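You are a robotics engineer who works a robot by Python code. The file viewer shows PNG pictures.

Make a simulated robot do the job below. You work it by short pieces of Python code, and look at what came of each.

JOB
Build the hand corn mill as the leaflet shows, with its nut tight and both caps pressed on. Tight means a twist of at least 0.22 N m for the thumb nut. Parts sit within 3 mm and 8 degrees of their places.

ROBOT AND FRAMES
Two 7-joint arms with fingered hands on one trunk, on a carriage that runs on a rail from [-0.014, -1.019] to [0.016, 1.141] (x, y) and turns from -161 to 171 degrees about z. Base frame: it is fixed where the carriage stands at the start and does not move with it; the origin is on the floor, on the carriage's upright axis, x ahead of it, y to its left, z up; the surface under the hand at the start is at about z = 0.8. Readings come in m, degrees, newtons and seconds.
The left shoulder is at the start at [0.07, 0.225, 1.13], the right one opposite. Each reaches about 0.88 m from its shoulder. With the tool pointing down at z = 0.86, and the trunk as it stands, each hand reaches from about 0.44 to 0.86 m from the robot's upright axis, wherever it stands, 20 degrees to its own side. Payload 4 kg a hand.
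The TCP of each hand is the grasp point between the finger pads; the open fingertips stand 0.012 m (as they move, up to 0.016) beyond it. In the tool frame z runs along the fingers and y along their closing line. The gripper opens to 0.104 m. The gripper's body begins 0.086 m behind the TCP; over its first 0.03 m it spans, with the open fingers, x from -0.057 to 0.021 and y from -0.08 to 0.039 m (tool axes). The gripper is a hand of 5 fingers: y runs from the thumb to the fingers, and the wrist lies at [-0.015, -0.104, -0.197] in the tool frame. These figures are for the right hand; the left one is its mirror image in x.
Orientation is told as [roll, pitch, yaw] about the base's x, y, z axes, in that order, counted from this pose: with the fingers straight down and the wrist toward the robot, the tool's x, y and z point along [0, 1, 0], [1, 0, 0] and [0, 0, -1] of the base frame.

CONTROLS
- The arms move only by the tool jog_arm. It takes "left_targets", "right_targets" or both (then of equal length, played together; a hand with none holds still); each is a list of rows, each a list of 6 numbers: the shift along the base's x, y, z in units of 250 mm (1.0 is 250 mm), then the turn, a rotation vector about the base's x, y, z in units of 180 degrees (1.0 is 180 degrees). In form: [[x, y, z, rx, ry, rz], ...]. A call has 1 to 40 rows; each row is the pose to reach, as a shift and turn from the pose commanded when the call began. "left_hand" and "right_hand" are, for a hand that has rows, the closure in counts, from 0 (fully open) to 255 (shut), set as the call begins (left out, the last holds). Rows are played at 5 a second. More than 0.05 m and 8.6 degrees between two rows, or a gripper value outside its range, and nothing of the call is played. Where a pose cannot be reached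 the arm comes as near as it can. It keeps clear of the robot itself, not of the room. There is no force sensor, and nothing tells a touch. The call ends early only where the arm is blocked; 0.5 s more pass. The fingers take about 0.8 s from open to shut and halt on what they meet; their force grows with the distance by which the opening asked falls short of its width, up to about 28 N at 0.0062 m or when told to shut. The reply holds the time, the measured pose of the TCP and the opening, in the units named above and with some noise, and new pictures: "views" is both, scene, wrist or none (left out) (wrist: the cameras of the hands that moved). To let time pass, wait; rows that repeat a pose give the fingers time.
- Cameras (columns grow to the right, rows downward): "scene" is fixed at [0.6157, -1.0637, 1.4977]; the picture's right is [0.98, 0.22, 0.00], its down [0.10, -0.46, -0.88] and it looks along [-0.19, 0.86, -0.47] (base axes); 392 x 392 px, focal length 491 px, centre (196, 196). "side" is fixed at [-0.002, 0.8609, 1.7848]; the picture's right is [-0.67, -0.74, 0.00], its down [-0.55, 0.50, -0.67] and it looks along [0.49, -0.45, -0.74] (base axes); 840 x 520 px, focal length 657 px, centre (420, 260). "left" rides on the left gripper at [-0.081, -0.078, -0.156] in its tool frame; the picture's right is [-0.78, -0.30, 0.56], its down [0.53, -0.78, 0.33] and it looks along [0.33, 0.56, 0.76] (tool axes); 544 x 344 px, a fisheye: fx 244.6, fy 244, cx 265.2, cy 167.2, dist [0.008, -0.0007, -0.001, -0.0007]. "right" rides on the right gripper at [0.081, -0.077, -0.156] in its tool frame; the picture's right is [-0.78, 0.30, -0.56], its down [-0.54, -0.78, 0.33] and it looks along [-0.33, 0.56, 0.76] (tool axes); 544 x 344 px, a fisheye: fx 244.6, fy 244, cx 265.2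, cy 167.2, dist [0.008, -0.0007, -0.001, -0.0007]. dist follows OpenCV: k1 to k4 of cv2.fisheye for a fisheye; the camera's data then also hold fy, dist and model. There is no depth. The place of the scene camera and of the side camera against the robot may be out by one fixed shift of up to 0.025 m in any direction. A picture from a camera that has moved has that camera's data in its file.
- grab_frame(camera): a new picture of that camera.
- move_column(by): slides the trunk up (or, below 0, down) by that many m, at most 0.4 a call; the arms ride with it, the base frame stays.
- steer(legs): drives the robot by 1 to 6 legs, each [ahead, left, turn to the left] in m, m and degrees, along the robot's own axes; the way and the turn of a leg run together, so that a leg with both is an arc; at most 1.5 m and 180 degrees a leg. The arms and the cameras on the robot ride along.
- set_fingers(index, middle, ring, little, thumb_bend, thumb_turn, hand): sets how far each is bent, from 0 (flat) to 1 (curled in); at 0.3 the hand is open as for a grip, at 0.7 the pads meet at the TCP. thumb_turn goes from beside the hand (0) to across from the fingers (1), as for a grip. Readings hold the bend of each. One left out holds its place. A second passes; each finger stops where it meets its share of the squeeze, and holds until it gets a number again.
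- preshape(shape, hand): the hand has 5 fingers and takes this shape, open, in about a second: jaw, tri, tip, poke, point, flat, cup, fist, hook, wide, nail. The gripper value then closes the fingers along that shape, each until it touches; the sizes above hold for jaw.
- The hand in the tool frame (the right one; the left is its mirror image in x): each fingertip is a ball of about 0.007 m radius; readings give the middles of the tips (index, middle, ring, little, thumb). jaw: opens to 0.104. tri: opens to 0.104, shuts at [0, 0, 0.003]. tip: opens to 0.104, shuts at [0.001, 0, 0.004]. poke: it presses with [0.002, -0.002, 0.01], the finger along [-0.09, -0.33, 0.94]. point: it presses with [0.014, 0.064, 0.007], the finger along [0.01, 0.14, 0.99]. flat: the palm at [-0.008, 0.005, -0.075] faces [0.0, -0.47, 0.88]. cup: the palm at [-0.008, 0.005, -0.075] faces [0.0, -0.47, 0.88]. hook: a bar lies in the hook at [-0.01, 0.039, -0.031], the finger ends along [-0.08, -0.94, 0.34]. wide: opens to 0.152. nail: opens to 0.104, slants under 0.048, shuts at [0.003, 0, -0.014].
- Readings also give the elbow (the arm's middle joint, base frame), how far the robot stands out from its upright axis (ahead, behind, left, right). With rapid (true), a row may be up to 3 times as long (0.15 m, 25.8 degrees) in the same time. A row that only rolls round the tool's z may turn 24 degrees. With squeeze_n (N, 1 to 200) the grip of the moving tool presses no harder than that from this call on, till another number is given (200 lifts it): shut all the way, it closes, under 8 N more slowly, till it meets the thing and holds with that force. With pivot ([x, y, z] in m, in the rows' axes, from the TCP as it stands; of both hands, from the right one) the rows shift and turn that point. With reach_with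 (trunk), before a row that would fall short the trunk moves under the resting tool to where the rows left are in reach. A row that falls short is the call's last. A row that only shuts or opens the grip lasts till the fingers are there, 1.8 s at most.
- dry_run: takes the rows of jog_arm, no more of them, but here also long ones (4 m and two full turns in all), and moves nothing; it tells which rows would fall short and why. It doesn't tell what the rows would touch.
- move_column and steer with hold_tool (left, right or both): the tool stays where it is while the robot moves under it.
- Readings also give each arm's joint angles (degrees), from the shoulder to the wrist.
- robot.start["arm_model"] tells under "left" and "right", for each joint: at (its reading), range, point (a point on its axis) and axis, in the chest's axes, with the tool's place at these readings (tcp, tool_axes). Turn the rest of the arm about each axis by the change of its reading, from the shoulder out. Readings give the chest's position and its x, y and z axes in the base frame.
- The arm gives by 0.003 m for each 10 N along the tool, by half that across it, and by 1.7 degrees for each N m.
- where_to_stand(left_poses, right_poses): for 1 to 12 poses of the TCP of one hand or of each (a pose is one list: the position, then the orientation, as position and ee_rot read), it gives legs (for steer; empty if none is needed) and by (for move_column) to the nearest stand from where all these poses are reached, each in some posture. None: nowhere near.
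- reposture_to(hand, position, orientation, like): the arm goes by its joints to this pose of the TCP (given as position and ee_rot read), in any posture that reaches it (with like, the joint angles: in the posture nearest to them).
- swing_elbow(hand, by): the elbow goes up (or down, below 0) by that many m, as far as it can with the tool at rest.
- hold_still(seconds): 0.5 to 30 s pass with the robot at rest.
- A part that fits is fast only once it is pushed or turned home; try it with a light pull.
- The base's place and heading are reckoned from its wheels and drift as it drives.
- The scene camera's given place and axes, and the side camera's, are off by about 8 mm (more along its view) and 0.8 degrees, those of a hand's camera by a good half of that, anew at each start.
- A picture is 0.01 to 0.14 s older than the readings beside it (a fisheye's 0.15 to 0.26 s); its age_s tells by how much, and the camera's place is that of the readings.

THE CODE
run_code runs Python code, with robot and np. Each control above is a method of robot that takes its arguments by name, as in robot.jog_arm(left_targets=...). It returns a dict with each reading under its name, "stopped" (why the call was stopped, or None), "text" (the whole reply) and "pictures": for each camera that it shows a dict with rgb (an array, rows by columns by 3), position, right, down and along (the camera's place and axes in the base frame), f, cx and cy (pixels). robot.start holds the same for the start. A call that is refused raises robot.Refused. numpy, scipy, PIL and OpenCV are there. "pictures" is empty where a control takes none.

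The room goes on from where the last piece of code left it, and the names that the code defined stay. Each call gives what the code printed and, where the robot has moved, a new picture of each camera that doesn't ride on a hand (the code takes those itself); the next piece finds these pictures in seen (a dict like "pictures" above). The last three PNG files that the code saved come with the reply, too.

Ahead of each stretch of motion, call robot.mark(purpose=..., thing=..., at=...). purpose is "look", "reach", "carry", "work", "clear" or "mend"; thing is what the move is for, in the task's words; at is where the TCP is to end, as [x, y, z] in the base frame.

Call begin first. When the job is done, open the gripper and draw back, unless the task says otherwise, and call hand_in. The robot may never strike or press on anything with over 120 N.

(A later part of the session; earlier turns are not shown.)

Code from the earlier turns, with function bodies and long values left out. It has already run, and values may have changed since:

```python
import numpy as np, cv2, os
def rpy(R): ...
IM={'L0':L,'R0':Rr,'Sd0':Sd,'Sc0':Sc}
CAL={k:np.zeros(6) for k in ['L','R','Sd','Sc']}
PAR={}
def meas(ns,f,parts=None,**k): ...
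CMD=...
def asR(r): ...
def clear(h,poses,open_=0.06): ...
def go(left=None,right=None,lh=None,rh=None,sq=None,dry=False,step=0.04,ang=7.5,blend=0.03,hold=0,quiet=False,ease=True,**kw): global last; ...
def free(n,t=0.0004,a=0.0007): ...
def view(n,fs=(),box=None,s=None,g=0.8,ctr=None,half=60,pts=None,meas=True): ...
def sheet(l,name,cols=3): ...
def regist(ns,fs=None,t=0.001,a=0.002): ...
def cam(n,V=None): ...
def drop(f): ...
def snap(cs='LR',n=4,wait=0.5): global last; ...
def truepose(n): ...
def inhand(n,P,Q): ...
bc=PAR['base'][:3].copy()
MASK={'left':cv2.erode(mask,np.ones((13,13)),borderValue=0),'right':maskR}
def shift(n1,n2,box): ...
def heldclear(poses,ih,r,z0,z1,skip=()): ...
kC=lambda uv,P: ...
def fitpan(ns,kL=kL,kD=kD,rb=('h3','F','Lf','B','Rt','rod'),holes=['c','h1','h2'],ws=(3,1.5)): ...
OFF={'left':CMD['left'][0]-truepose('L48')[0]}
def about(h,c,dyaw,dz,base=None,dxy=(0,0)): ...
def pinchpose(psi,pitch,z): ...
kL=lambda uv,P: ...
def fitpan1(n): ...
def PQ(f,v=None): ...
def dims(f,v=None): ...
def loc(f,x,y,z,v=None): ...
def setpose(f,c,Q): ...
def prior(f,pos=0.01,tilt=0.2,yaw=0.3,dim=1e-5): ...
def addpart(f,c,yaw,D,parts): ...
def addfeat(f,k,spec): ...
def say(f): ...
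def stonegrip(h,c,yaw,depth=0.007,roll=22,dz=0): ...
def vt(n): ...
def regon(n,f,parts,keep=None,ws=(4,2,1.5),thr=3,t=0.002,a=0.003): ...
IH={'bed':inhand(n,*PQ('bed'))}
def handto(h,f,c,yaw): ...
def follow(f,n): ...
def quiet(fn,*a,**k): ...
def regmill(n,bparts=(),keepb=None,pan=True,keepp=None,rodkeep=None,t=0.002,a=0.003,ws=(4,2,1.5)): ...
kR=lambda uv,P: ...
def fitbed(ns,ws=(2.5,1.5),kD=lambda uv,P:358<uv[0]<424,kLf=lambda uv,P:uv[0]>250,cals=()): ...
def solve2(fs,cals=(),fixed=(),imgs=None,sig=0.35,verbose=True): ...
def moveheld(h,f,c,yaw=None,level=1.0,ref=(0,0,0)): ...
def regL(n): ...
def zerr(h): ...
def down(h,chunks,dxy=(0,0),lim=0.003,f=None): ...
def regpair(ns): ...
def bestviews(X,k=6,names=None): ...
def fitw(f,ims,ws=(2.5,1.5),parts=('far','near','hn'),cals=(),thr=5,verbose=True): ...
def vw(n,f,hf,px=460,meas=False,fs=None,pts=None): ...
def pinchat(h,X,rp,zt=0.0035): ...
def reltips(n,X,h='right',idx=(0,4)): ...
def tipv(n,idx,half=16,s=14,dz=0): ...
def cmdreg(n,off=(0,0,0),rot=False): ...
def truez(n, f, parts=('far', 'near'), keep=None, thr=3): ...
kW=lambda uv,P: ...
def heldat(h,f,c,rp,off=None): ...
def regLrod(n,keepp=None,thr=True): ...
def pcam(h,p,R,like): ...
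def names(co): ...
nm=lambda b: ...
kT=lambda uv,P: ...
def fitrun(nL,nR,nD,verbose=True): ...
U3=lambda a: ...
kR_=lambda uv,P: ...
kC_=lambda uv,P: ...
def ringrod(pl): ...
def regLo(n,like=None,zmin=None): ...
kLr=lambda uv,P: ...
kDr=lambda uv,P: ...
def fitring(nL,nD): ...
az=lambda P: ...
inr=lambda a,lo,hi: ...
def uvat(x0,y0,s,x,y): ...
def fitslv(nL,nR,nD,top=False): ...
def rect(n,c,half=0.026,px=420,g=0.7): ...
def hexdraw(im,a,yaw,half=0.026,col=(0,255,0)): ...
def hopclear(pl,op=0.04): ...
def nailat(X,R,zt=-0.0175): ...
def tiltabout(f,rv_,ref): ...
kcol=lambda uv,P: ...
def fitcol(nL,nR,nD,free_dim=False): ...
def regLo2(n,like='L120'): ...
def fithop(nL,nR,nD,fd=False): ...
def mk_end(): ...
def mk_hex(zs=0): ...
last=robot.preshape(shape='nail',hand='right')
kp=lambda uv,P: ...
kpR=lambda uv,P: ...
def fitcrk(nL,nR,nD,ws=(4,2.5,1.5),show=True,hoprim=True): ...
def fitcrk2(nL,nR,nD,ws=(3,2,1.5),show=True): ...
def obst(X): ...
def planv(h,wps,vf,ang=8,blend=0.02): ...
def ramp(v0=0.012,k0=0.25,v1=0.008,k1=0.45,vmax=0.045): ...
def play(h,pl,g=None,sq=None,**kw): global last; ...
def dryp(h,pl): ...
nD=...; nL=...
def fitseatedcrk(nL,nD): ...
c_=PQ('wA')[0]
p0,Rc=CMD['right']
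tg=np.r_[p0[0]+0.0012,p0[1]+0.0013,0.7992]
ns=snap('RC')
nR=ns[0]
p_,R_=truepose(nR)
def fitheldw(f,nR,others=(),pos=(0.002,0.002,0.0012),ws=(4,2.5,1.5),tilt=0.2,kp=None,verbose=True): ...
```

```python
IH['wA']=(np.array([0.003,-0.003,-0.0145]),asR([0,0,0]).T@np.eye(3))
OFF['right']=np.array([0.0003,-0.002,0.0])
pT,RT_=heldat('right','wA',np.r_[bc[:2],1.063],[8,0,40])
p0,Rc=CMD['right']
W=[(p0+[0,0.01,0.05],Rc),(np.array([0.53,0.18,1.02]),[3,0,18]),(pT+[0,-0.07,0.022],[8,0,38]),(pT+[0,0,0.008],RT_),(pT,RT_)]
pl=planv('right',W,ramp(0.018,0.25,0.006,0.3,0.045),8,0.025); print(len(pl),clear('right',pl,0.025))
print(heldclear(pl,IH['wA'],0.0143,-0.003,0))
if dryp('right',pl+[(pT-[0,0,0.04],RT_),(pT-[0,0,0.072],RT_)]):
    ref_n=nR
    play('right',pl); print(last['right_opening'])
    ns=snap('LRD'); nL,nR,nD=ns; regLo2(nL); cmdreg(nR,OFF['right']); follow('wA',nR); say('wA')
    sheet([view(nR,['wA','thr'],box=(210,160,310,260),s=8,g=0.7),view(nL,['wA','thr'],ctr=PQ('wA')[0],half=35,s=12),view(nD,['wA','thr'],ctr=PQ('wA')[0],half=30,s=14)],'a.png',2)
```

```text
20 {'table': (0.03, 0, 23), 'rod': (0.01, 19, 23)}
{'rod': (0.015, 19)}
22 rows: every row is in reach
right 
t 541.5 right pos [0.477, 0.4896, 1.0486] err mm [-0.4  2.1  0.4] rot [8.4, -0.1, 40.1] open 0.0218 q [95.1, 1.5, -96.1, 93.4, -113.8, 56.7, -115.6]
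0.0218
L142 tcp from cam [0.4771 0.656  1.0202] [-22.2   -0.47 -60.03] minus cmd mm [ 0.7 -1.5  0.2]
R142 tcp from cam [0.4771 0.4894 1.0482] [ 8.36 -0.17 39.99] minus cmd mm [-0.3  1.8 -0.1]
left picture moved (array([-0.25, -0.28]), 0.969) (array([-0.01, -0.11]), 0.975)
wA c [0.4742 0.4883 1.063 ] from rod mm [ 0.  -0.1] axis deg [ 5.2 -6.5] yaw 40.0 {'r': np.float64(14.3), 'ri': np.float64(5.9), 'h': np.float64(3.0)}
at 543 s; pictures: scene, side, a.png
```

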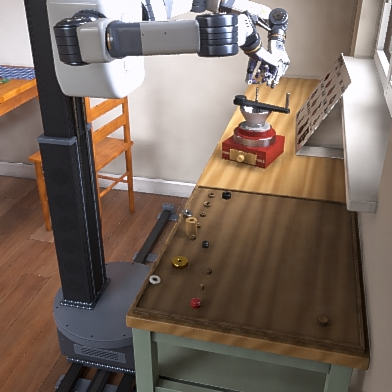

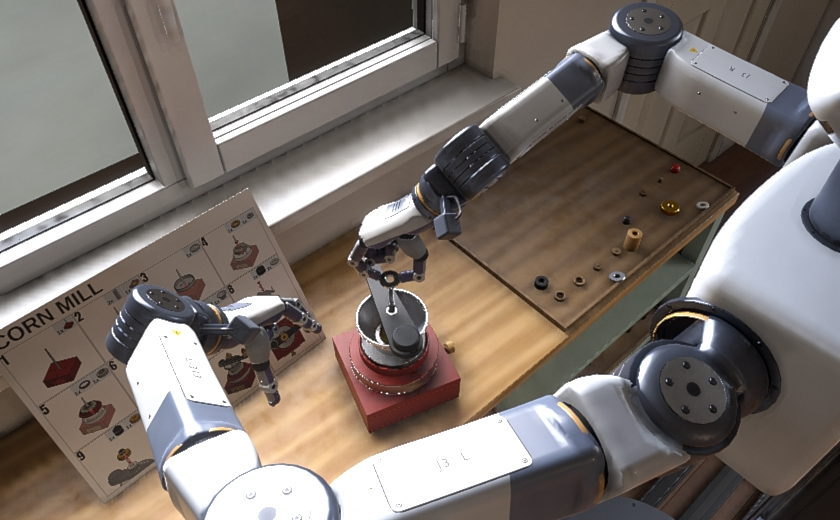

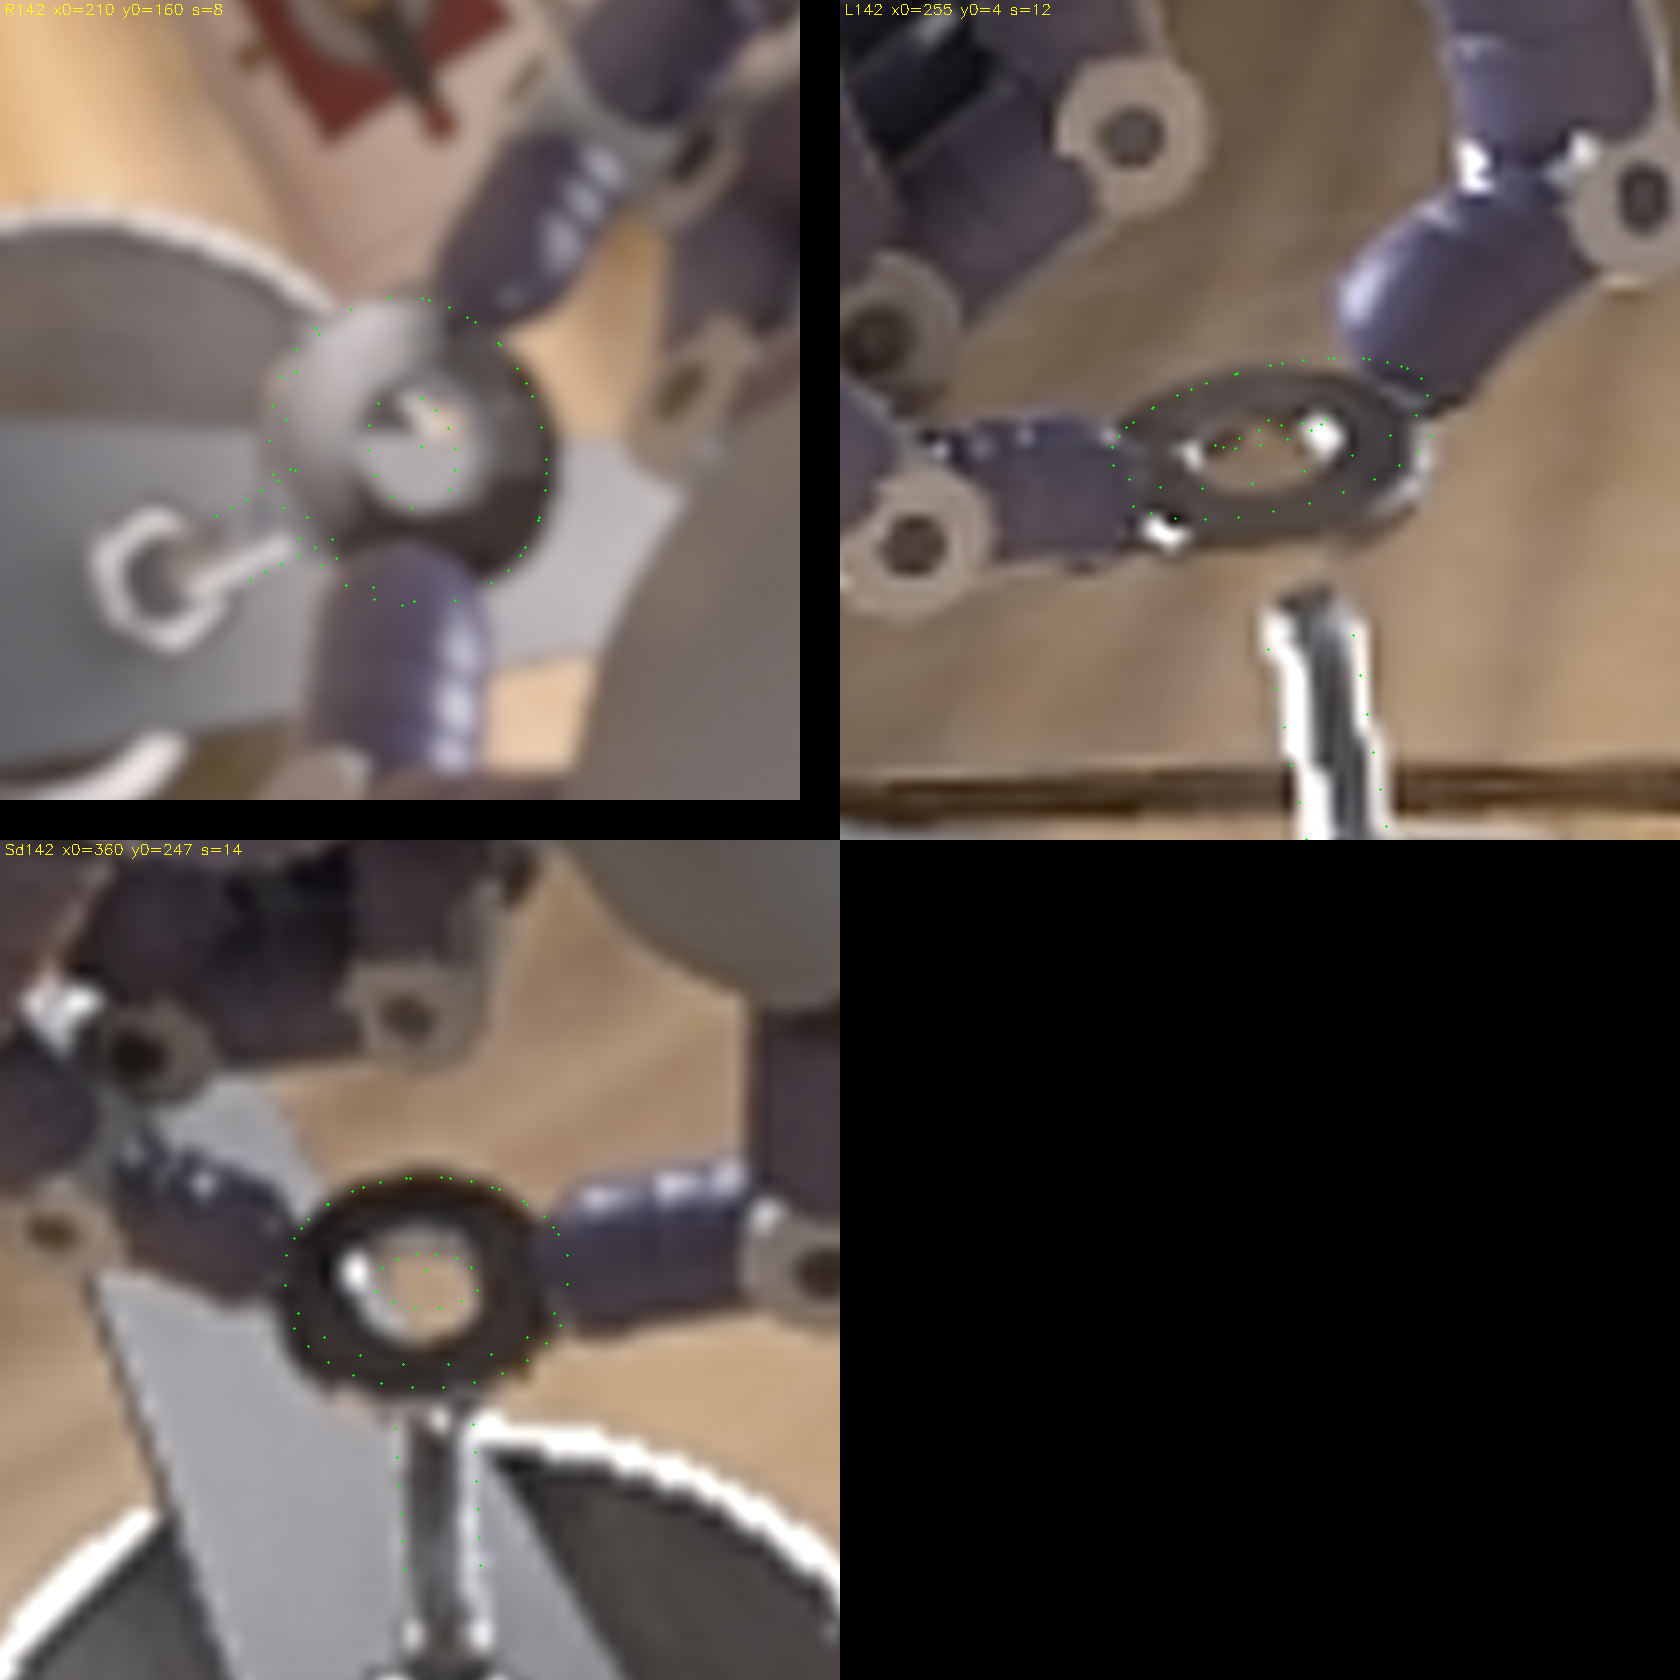

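```python
def regmill(nR,show=False,kp=None,ws=(3.5,2,1.5)):
    free(nR,0.002,0.004)
    cR=cam(nR)
    def ok(uv,P):
        u,v=int(uv[0]),int(uv[1])
        return MASK['right'][v,u] and np.hypot(uv[0]-262,uv[1]-215)>24 and not(uv[1]>225 and uv[0]>240) and not(uv[0]>262) and (kp is None or kp(uv,P))
    def lx(P): c,Q=PQ('crk'); return ((P-c)@Q)
    cl_=lx(cR['position'])
    for w in ws:
        meas([nR],'hop',['rim'],w=w,thr=4,keep=lambda uv,P: ok(uv,P) and abs(lx(P+(cR['position']-P)*(0.985-P[2])/(cR['position'][2]-P[2]))[1])>0.03)
        meas([nR],'crk',['cwf','hex','e1' if cl_[1]<0 else 'e2'],w=w,thr=3,keep=ok)
        import io,contextlib
        with contextlib.redirect_stdout(io.StringIO()): regist([nR],['hop','crk'],0.002,0.004)
    print('reg',nR,'cmd-true',np.round((IM[nR]['cmd'][0]-truepose(nR)[0])*1000,1),np.round(rpy(truepose(nR)[1]),2))
regmill(nR)
sheet([view(nR,['crk','hop','thr'],box=(120,120,340,320),s=5,g=0.7)],'b.png',2)
follow('wA',nR)
def fitat(f,nL,nR,nD,ws=(3,2,1.5),parts=('far','near','hn','hf'),kpR=None,tilt=0.2,pos=0.002,show=True,hs=(50,35,30),thr=4):
    prior(f,pos,tilt,1e-5,1e-5); drop(f)
    def notips(n):
        c,Q=PQ(f); ya=CMD['right'][1][:,1]
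        return lambda uv,P: abs((P-c)@ya)<0.72*dims(f)['r']
    for w in ws:
        meas([nR],f,parts,w=w,thr=3,keep=kpR or notips(nR))
        for n in(nL,nD):
            if n: meas([n],f,parts,w=min(w,2),thr=thr,keep=notips(n))
        solve2([f],verbose=(w==ws[-1]))
    say(f); IH[f]=inhand(nR,*PQ(f)); print('in hand',np.round(IH[f][0]*1000,1),'axis',np.round(np.degrees(IH[f][1][:2,2]),1))
    if show: sheet([view(n,[f,'thr'],ctr=PQ(f)[0],half=h_,s=int(840/2/h_),g=0.7) for n,h_ in zip((nR,nL,nD),hs) if n],'a.png',2)
fitat('wA',nL,nR,nD)
```

```text
reg R142 cmd-true [ 2.  -1.3 -1.2] [ 8.36 -0.25 40.04]
wA [ 474.   487.6 1061.2   62.1 -122.4  699.1] +- [ 0.2  0.1  0.2 15.8 16.4  0. ]
{('R142', 'wA'): (20, 0.42), ('L142', 'wA'): (21, 0.35), ('Sd142', 'wA'): (25, 0.39)}
wA c [0.474  0.4876 1.0612] from rod mm [-0.2 -0.7] axis deg [-7.  -3.5] yaw 40.1 {'r': np.float64(14.3), 'ri': np.float64(5.9), 'h': np.float64(3.0)}
in hand [  1.6  -1.8 -11.6] axis [10.  -7.4]
at 543 s; pictures: b.png, a.png
```

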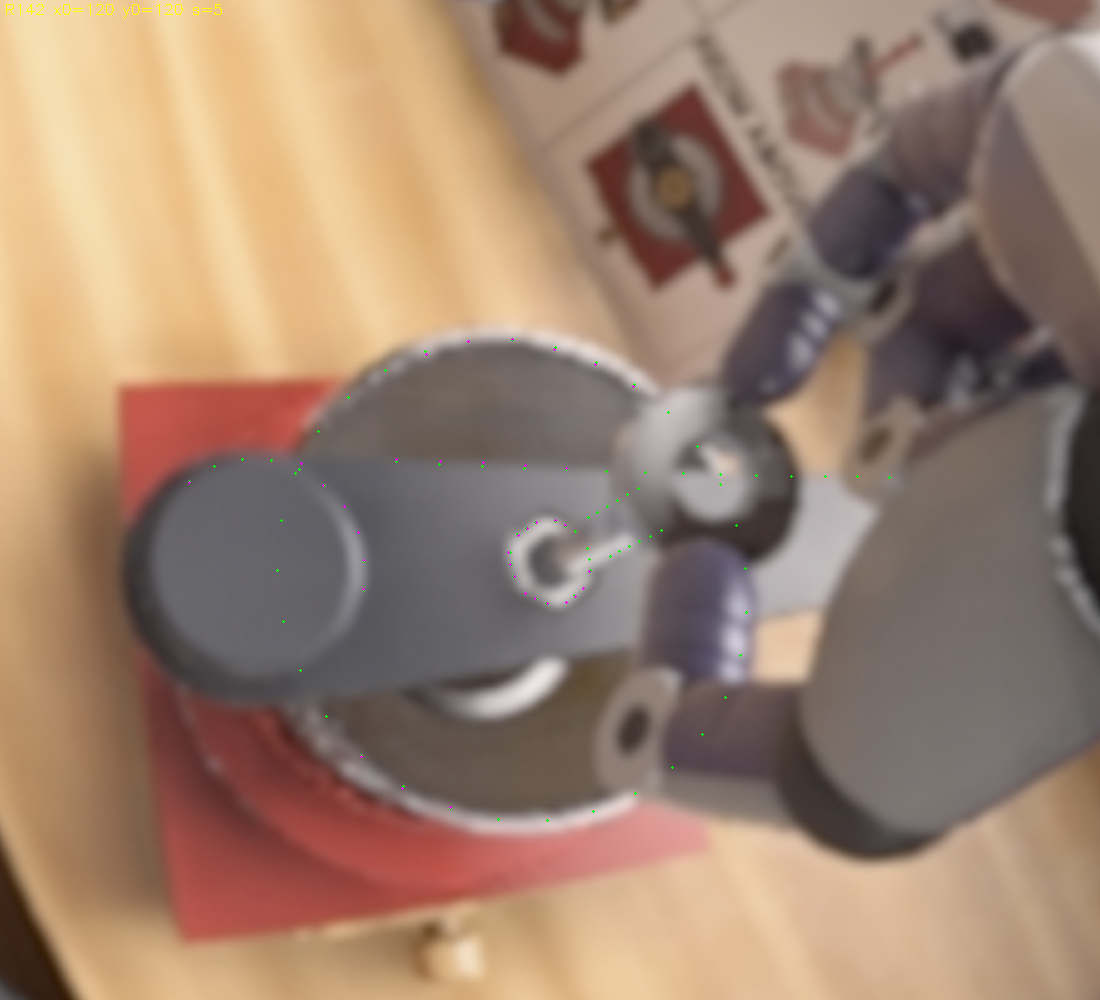

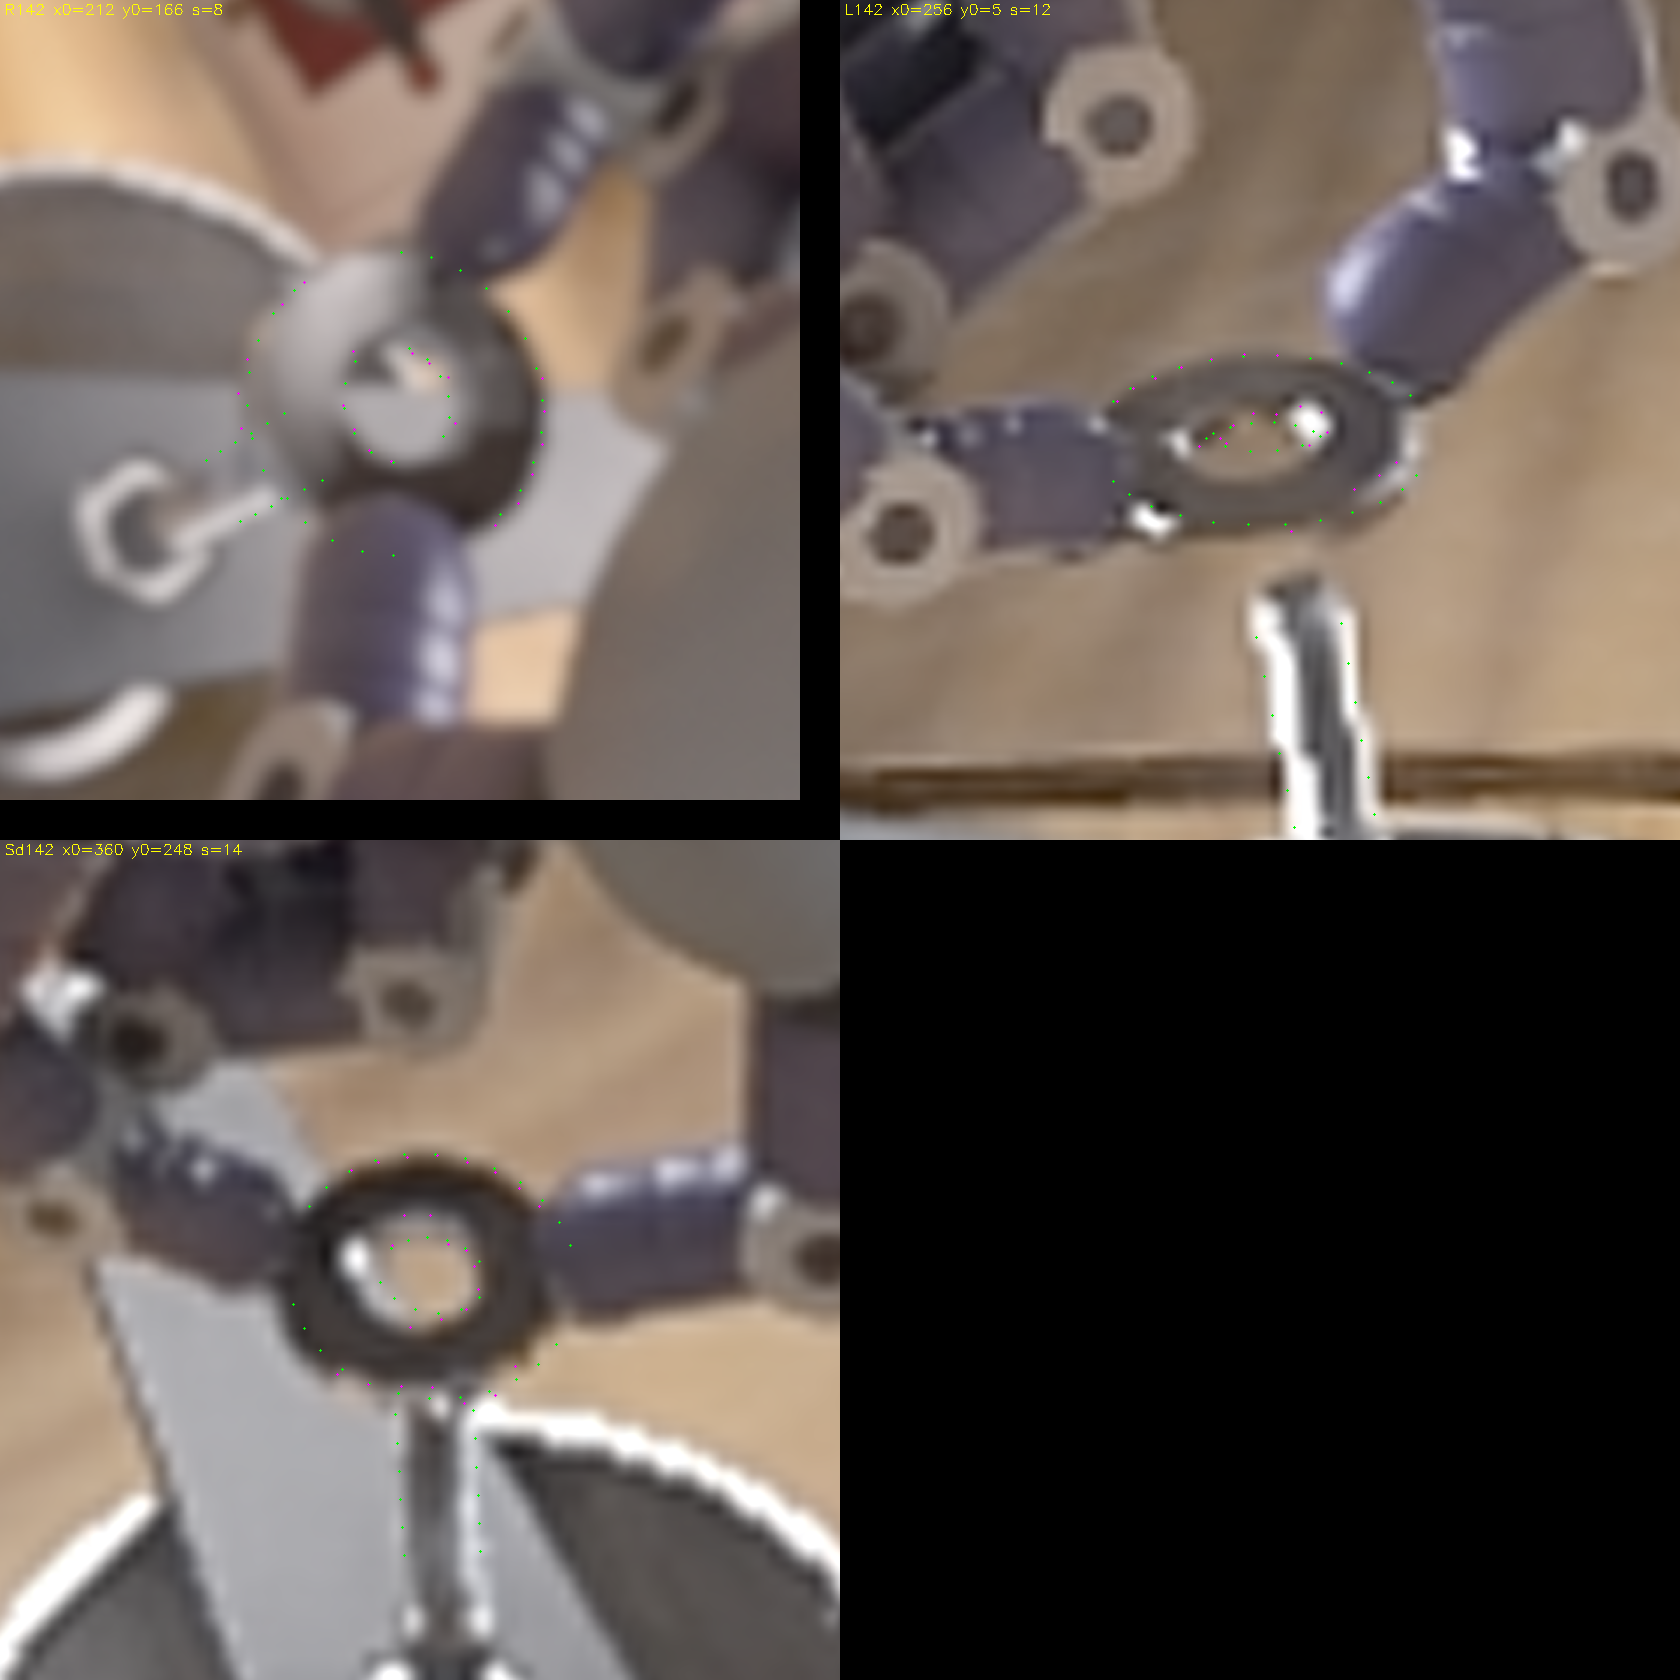

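```python
OFF['right']=IM[nR]['cmd'][0]-truepose(nR)[0]
c_,Q_=PQ('wA')
wp,(cn,Qn)=moveheld('right','wA',np.r_[bc[:2],c_[2]-0.003],level=0.4)
print(np.round((wp[0]-CMD['right'][0])*1000,1),rpy(wp[1]))
go(right=[wp,(wp[0]+[0,0,-0.026],wp[1])],step=0.005,blend=0.002)
setpose('wA',cn+[0,0,-0.026],Qn); drop('wA')
print('zerr',zerr('right'),last['right_opening'])
ref_n=nR
ns=snap('LRD'); nL,nR,nD=ns; regLo2(nL); cmdreg(nR,OFF['right'])
print('in hand',shift(ref_n,nR,(246,196,282,232)))
sheet([view(n,['wA','thr'],ctr=PQ('wA')[0],half=h_,s=int(840/2/h_),g=0.7) for n,h_ in zip((nR,nL,nD),(50,35,30))],'a.png',2)
```

```text
[-0.4  0.4 -3.1] [ 8.715   3.064  40.0191]
t 546.6 right pos [0.4769, 0.4879, 1.0176] err mm [-0.1 -0.1 -1.5] rot [9.0, 3.1, 40.1] open 0.0221 q [92.6, 0.5, -97.7, 90.8, -112.4, 55.9, -117.5]
zerr -0.0015423874345832367 0.0221
L143 tcp from cam [0.4771 0.656  1.0202] [-22.2   -0.47 -60.03] minus cmd mm [ 0.7 -1.5  0.2]
R143 tcp from cam [0.4765 0.4888 1.0185] [ 8.97  3.03 40.04] minus cmd mm [-0.5  0.8 -0.7]
left picture moved (array([-0.22, -0.28]), 0.968) (array([-0.02, -0.08]), 0.975)
in hand (array([-0.48, -2.08]), 0.411)
at 548 s; pictures: scene, side, a.png
```

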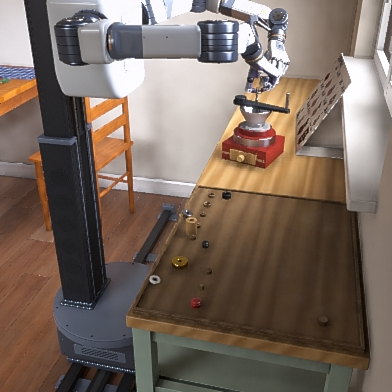

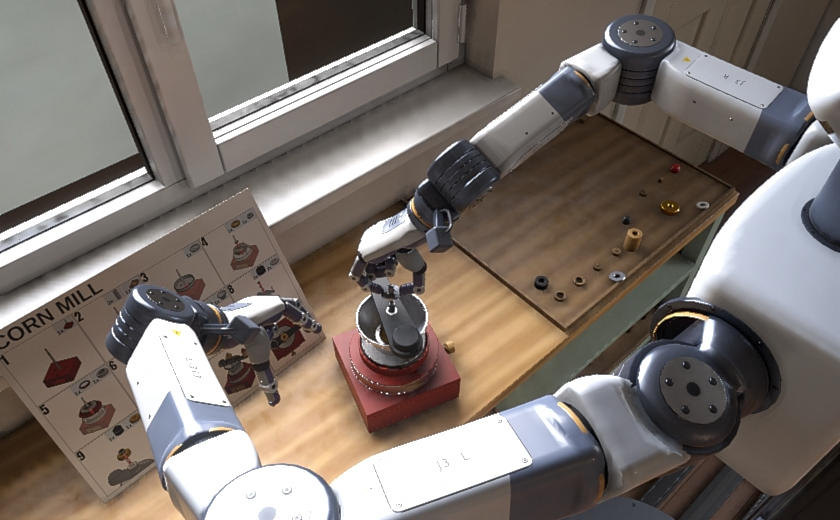

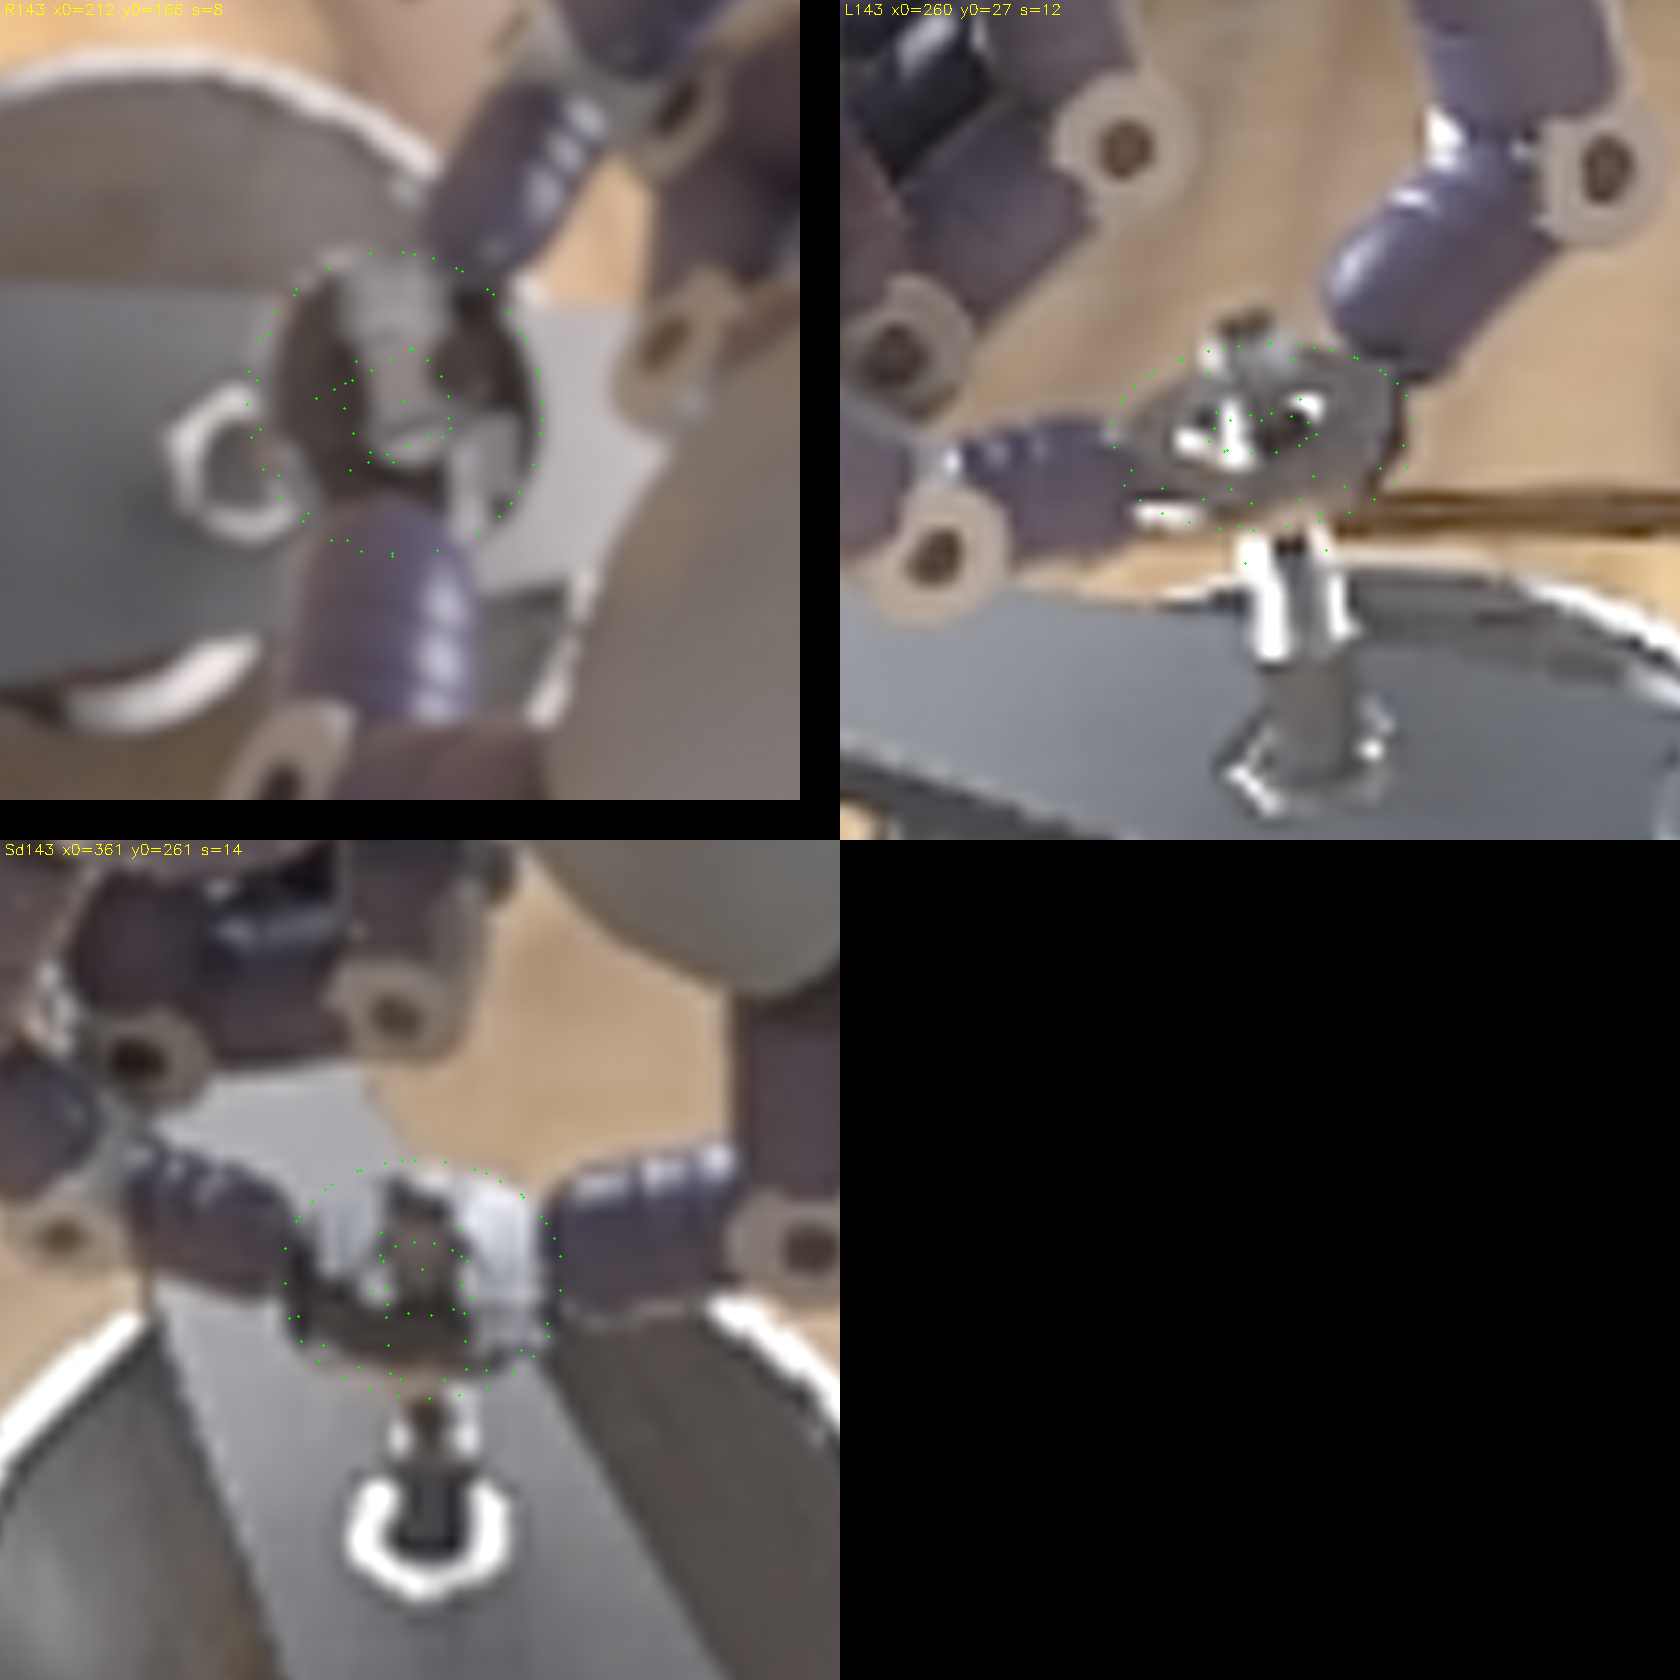

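```python
ok=down('right',[(0.0355,0.006)],f='wA')
print(ok,zerr('right'),last['right_opening'])
ns=snap('LRD'); nL,nR,nD=ns; regLo2(nL); cmdreg(nR,OFF['right'])
sheet([view(n,['wA','thr'],ctr=PQ('wA')[0],half=h_,s=int(840/2/h_),g=0.7) for n,h_ in zip((nR,nL,nD),(50,35,30))],'a.png',2)
```

```text
t 551.7 right pos [0.4766, 0.4893, 0.9829] err mm [-0.4  1.3 -0.7] rot [9.0, 3.0, 40.0] open 0.0215 q [89.4, 0.0, -100.3, 89.8, -116.2, 53.5, -116.1]
True -0.0007423874345833248 0.0215
L144 tcp from cam [0.4769 0.6562 1.0202] [-22.19  -0.49 -60.03] minus cmd mm [ 0.5 -1.3  0.2]
R144 tcp from cam [0.4756 0.4882 0.9839] [ 8.87  3.05 39.95] minus cmd mm [-1.4  0.2  0.2]
left picture moved (array([-0.2 , -0.37]), 0.969) (array([-0.01, -0.13]), 0.974)
at 553 s; pictures: scene, side, a.png
```

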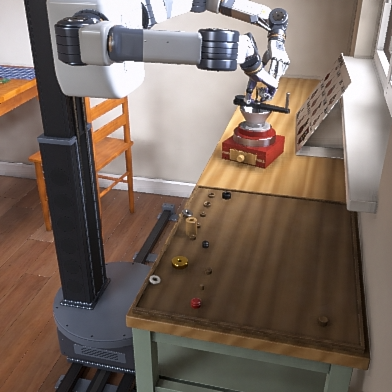

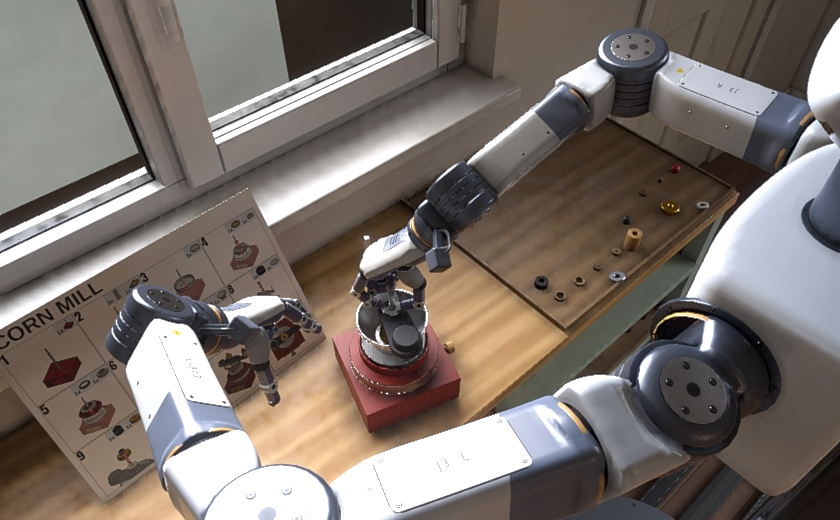

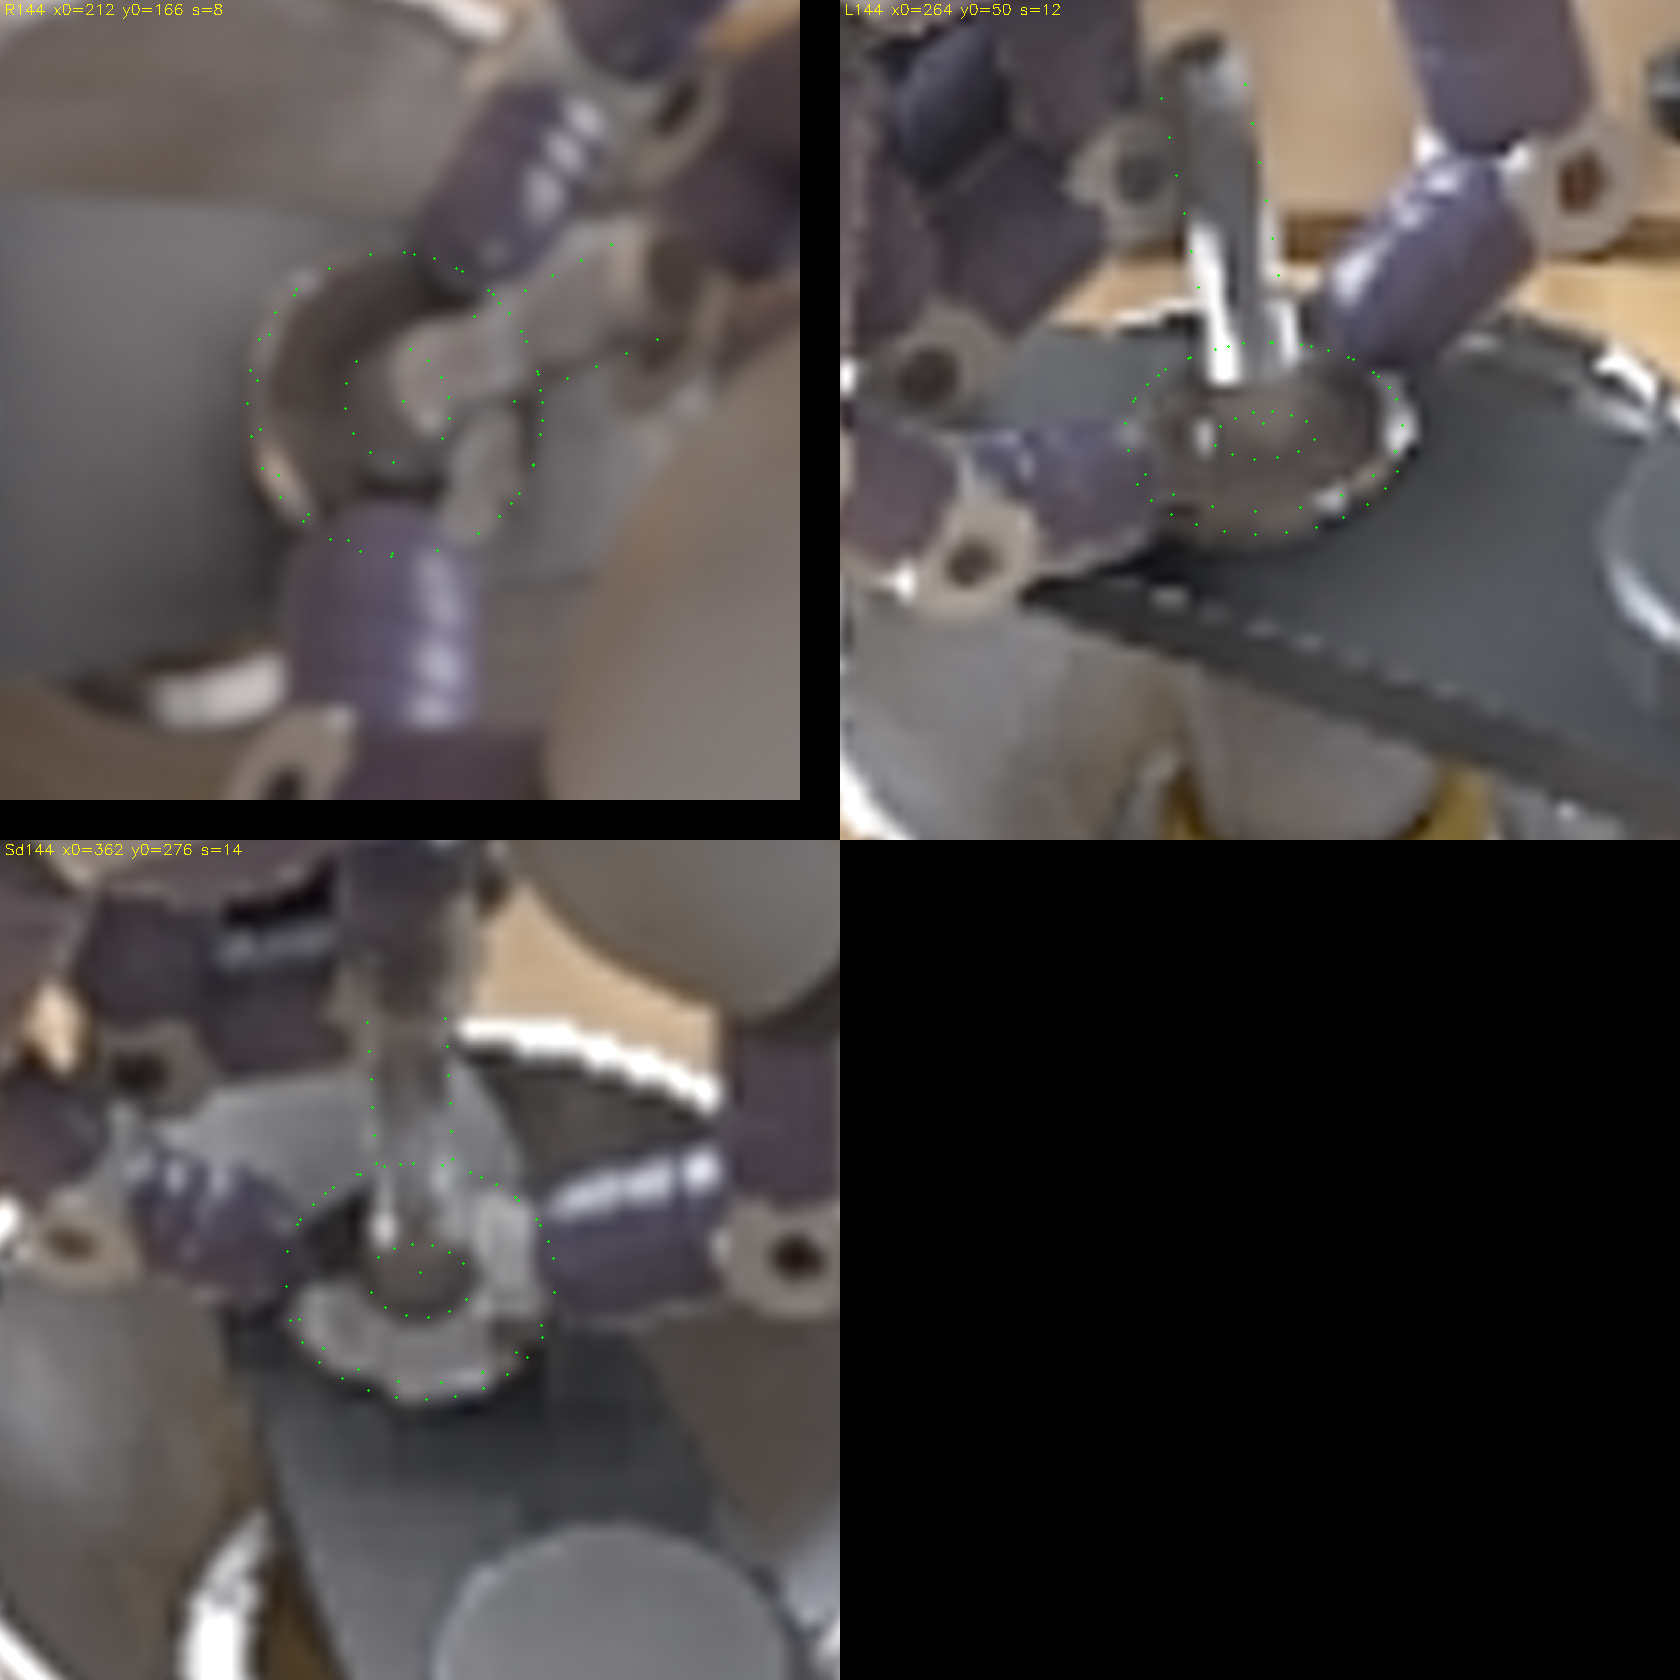

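```python
for k in ('spacer','ringA','ringB','grip','nut','bcap','rcap'): print(k,np.round(PAR[k],4))
XS=np.array([0.4376,0.156,0.82]); bv_=bestviews(XS,12); print(bv_)
CYL={'far':('far','0,0,0,r',12,75),'near':('near','0,0,-h,r',12,75),'hn':('near','0,0,0,ri',6,70),'hf':('far','0,0,0,ri',6,70),'top':('circ','0,0,0,r',20),'cc':('pt','0,0,0')}
addpart('sp',[0.4376,0.156,0.824],0,{'r':0.0125,'ri':0.0059,'h':0.0126},CYL)
sheet([view(n,['sp'],ctr=XS,half=45,s=5,g=0.6) for _,n in bv_],'a.png',4)
```

```text
spacer [0.4376 0.156  0.8237 0.0125 0.8117]
ringA [0.3944 0.1531 0.8171 0.011  0.8121]
ringB [0.3929 0.0977 0.8173 0.011  0.8123]
grip [ 0.3819 -0.0499  0.8511  0.0135  0.8111]
nut [ 0.3881 -0.1929  0.827   0.018   0.817 ]
bcap [ 0.4295 -0.1008  0.8222  0.007   0.8102]
rcap [ 0.4534 -0.3138  0.8239  0.009   0.8119]
[(np.float64(0.61), 'R79'), (np.float64(0.61), 'R80'), (np.float64(0.62), 'R78'), (np.float64(0.63), 'R77'), (np.float64(0.71), 'R81'), (np.float64(0.74), 'R69'), (np.float64(0.75), 'R72'), (np.float64(0.75), 'R74'), (np.float64(0.75), 'R75'), (np.float64(0.76), 'R67'), (np.float64(0.76), 'R70'), (np.float64(0.77), 'R76')]
at 553 s; pictures: a.png
```

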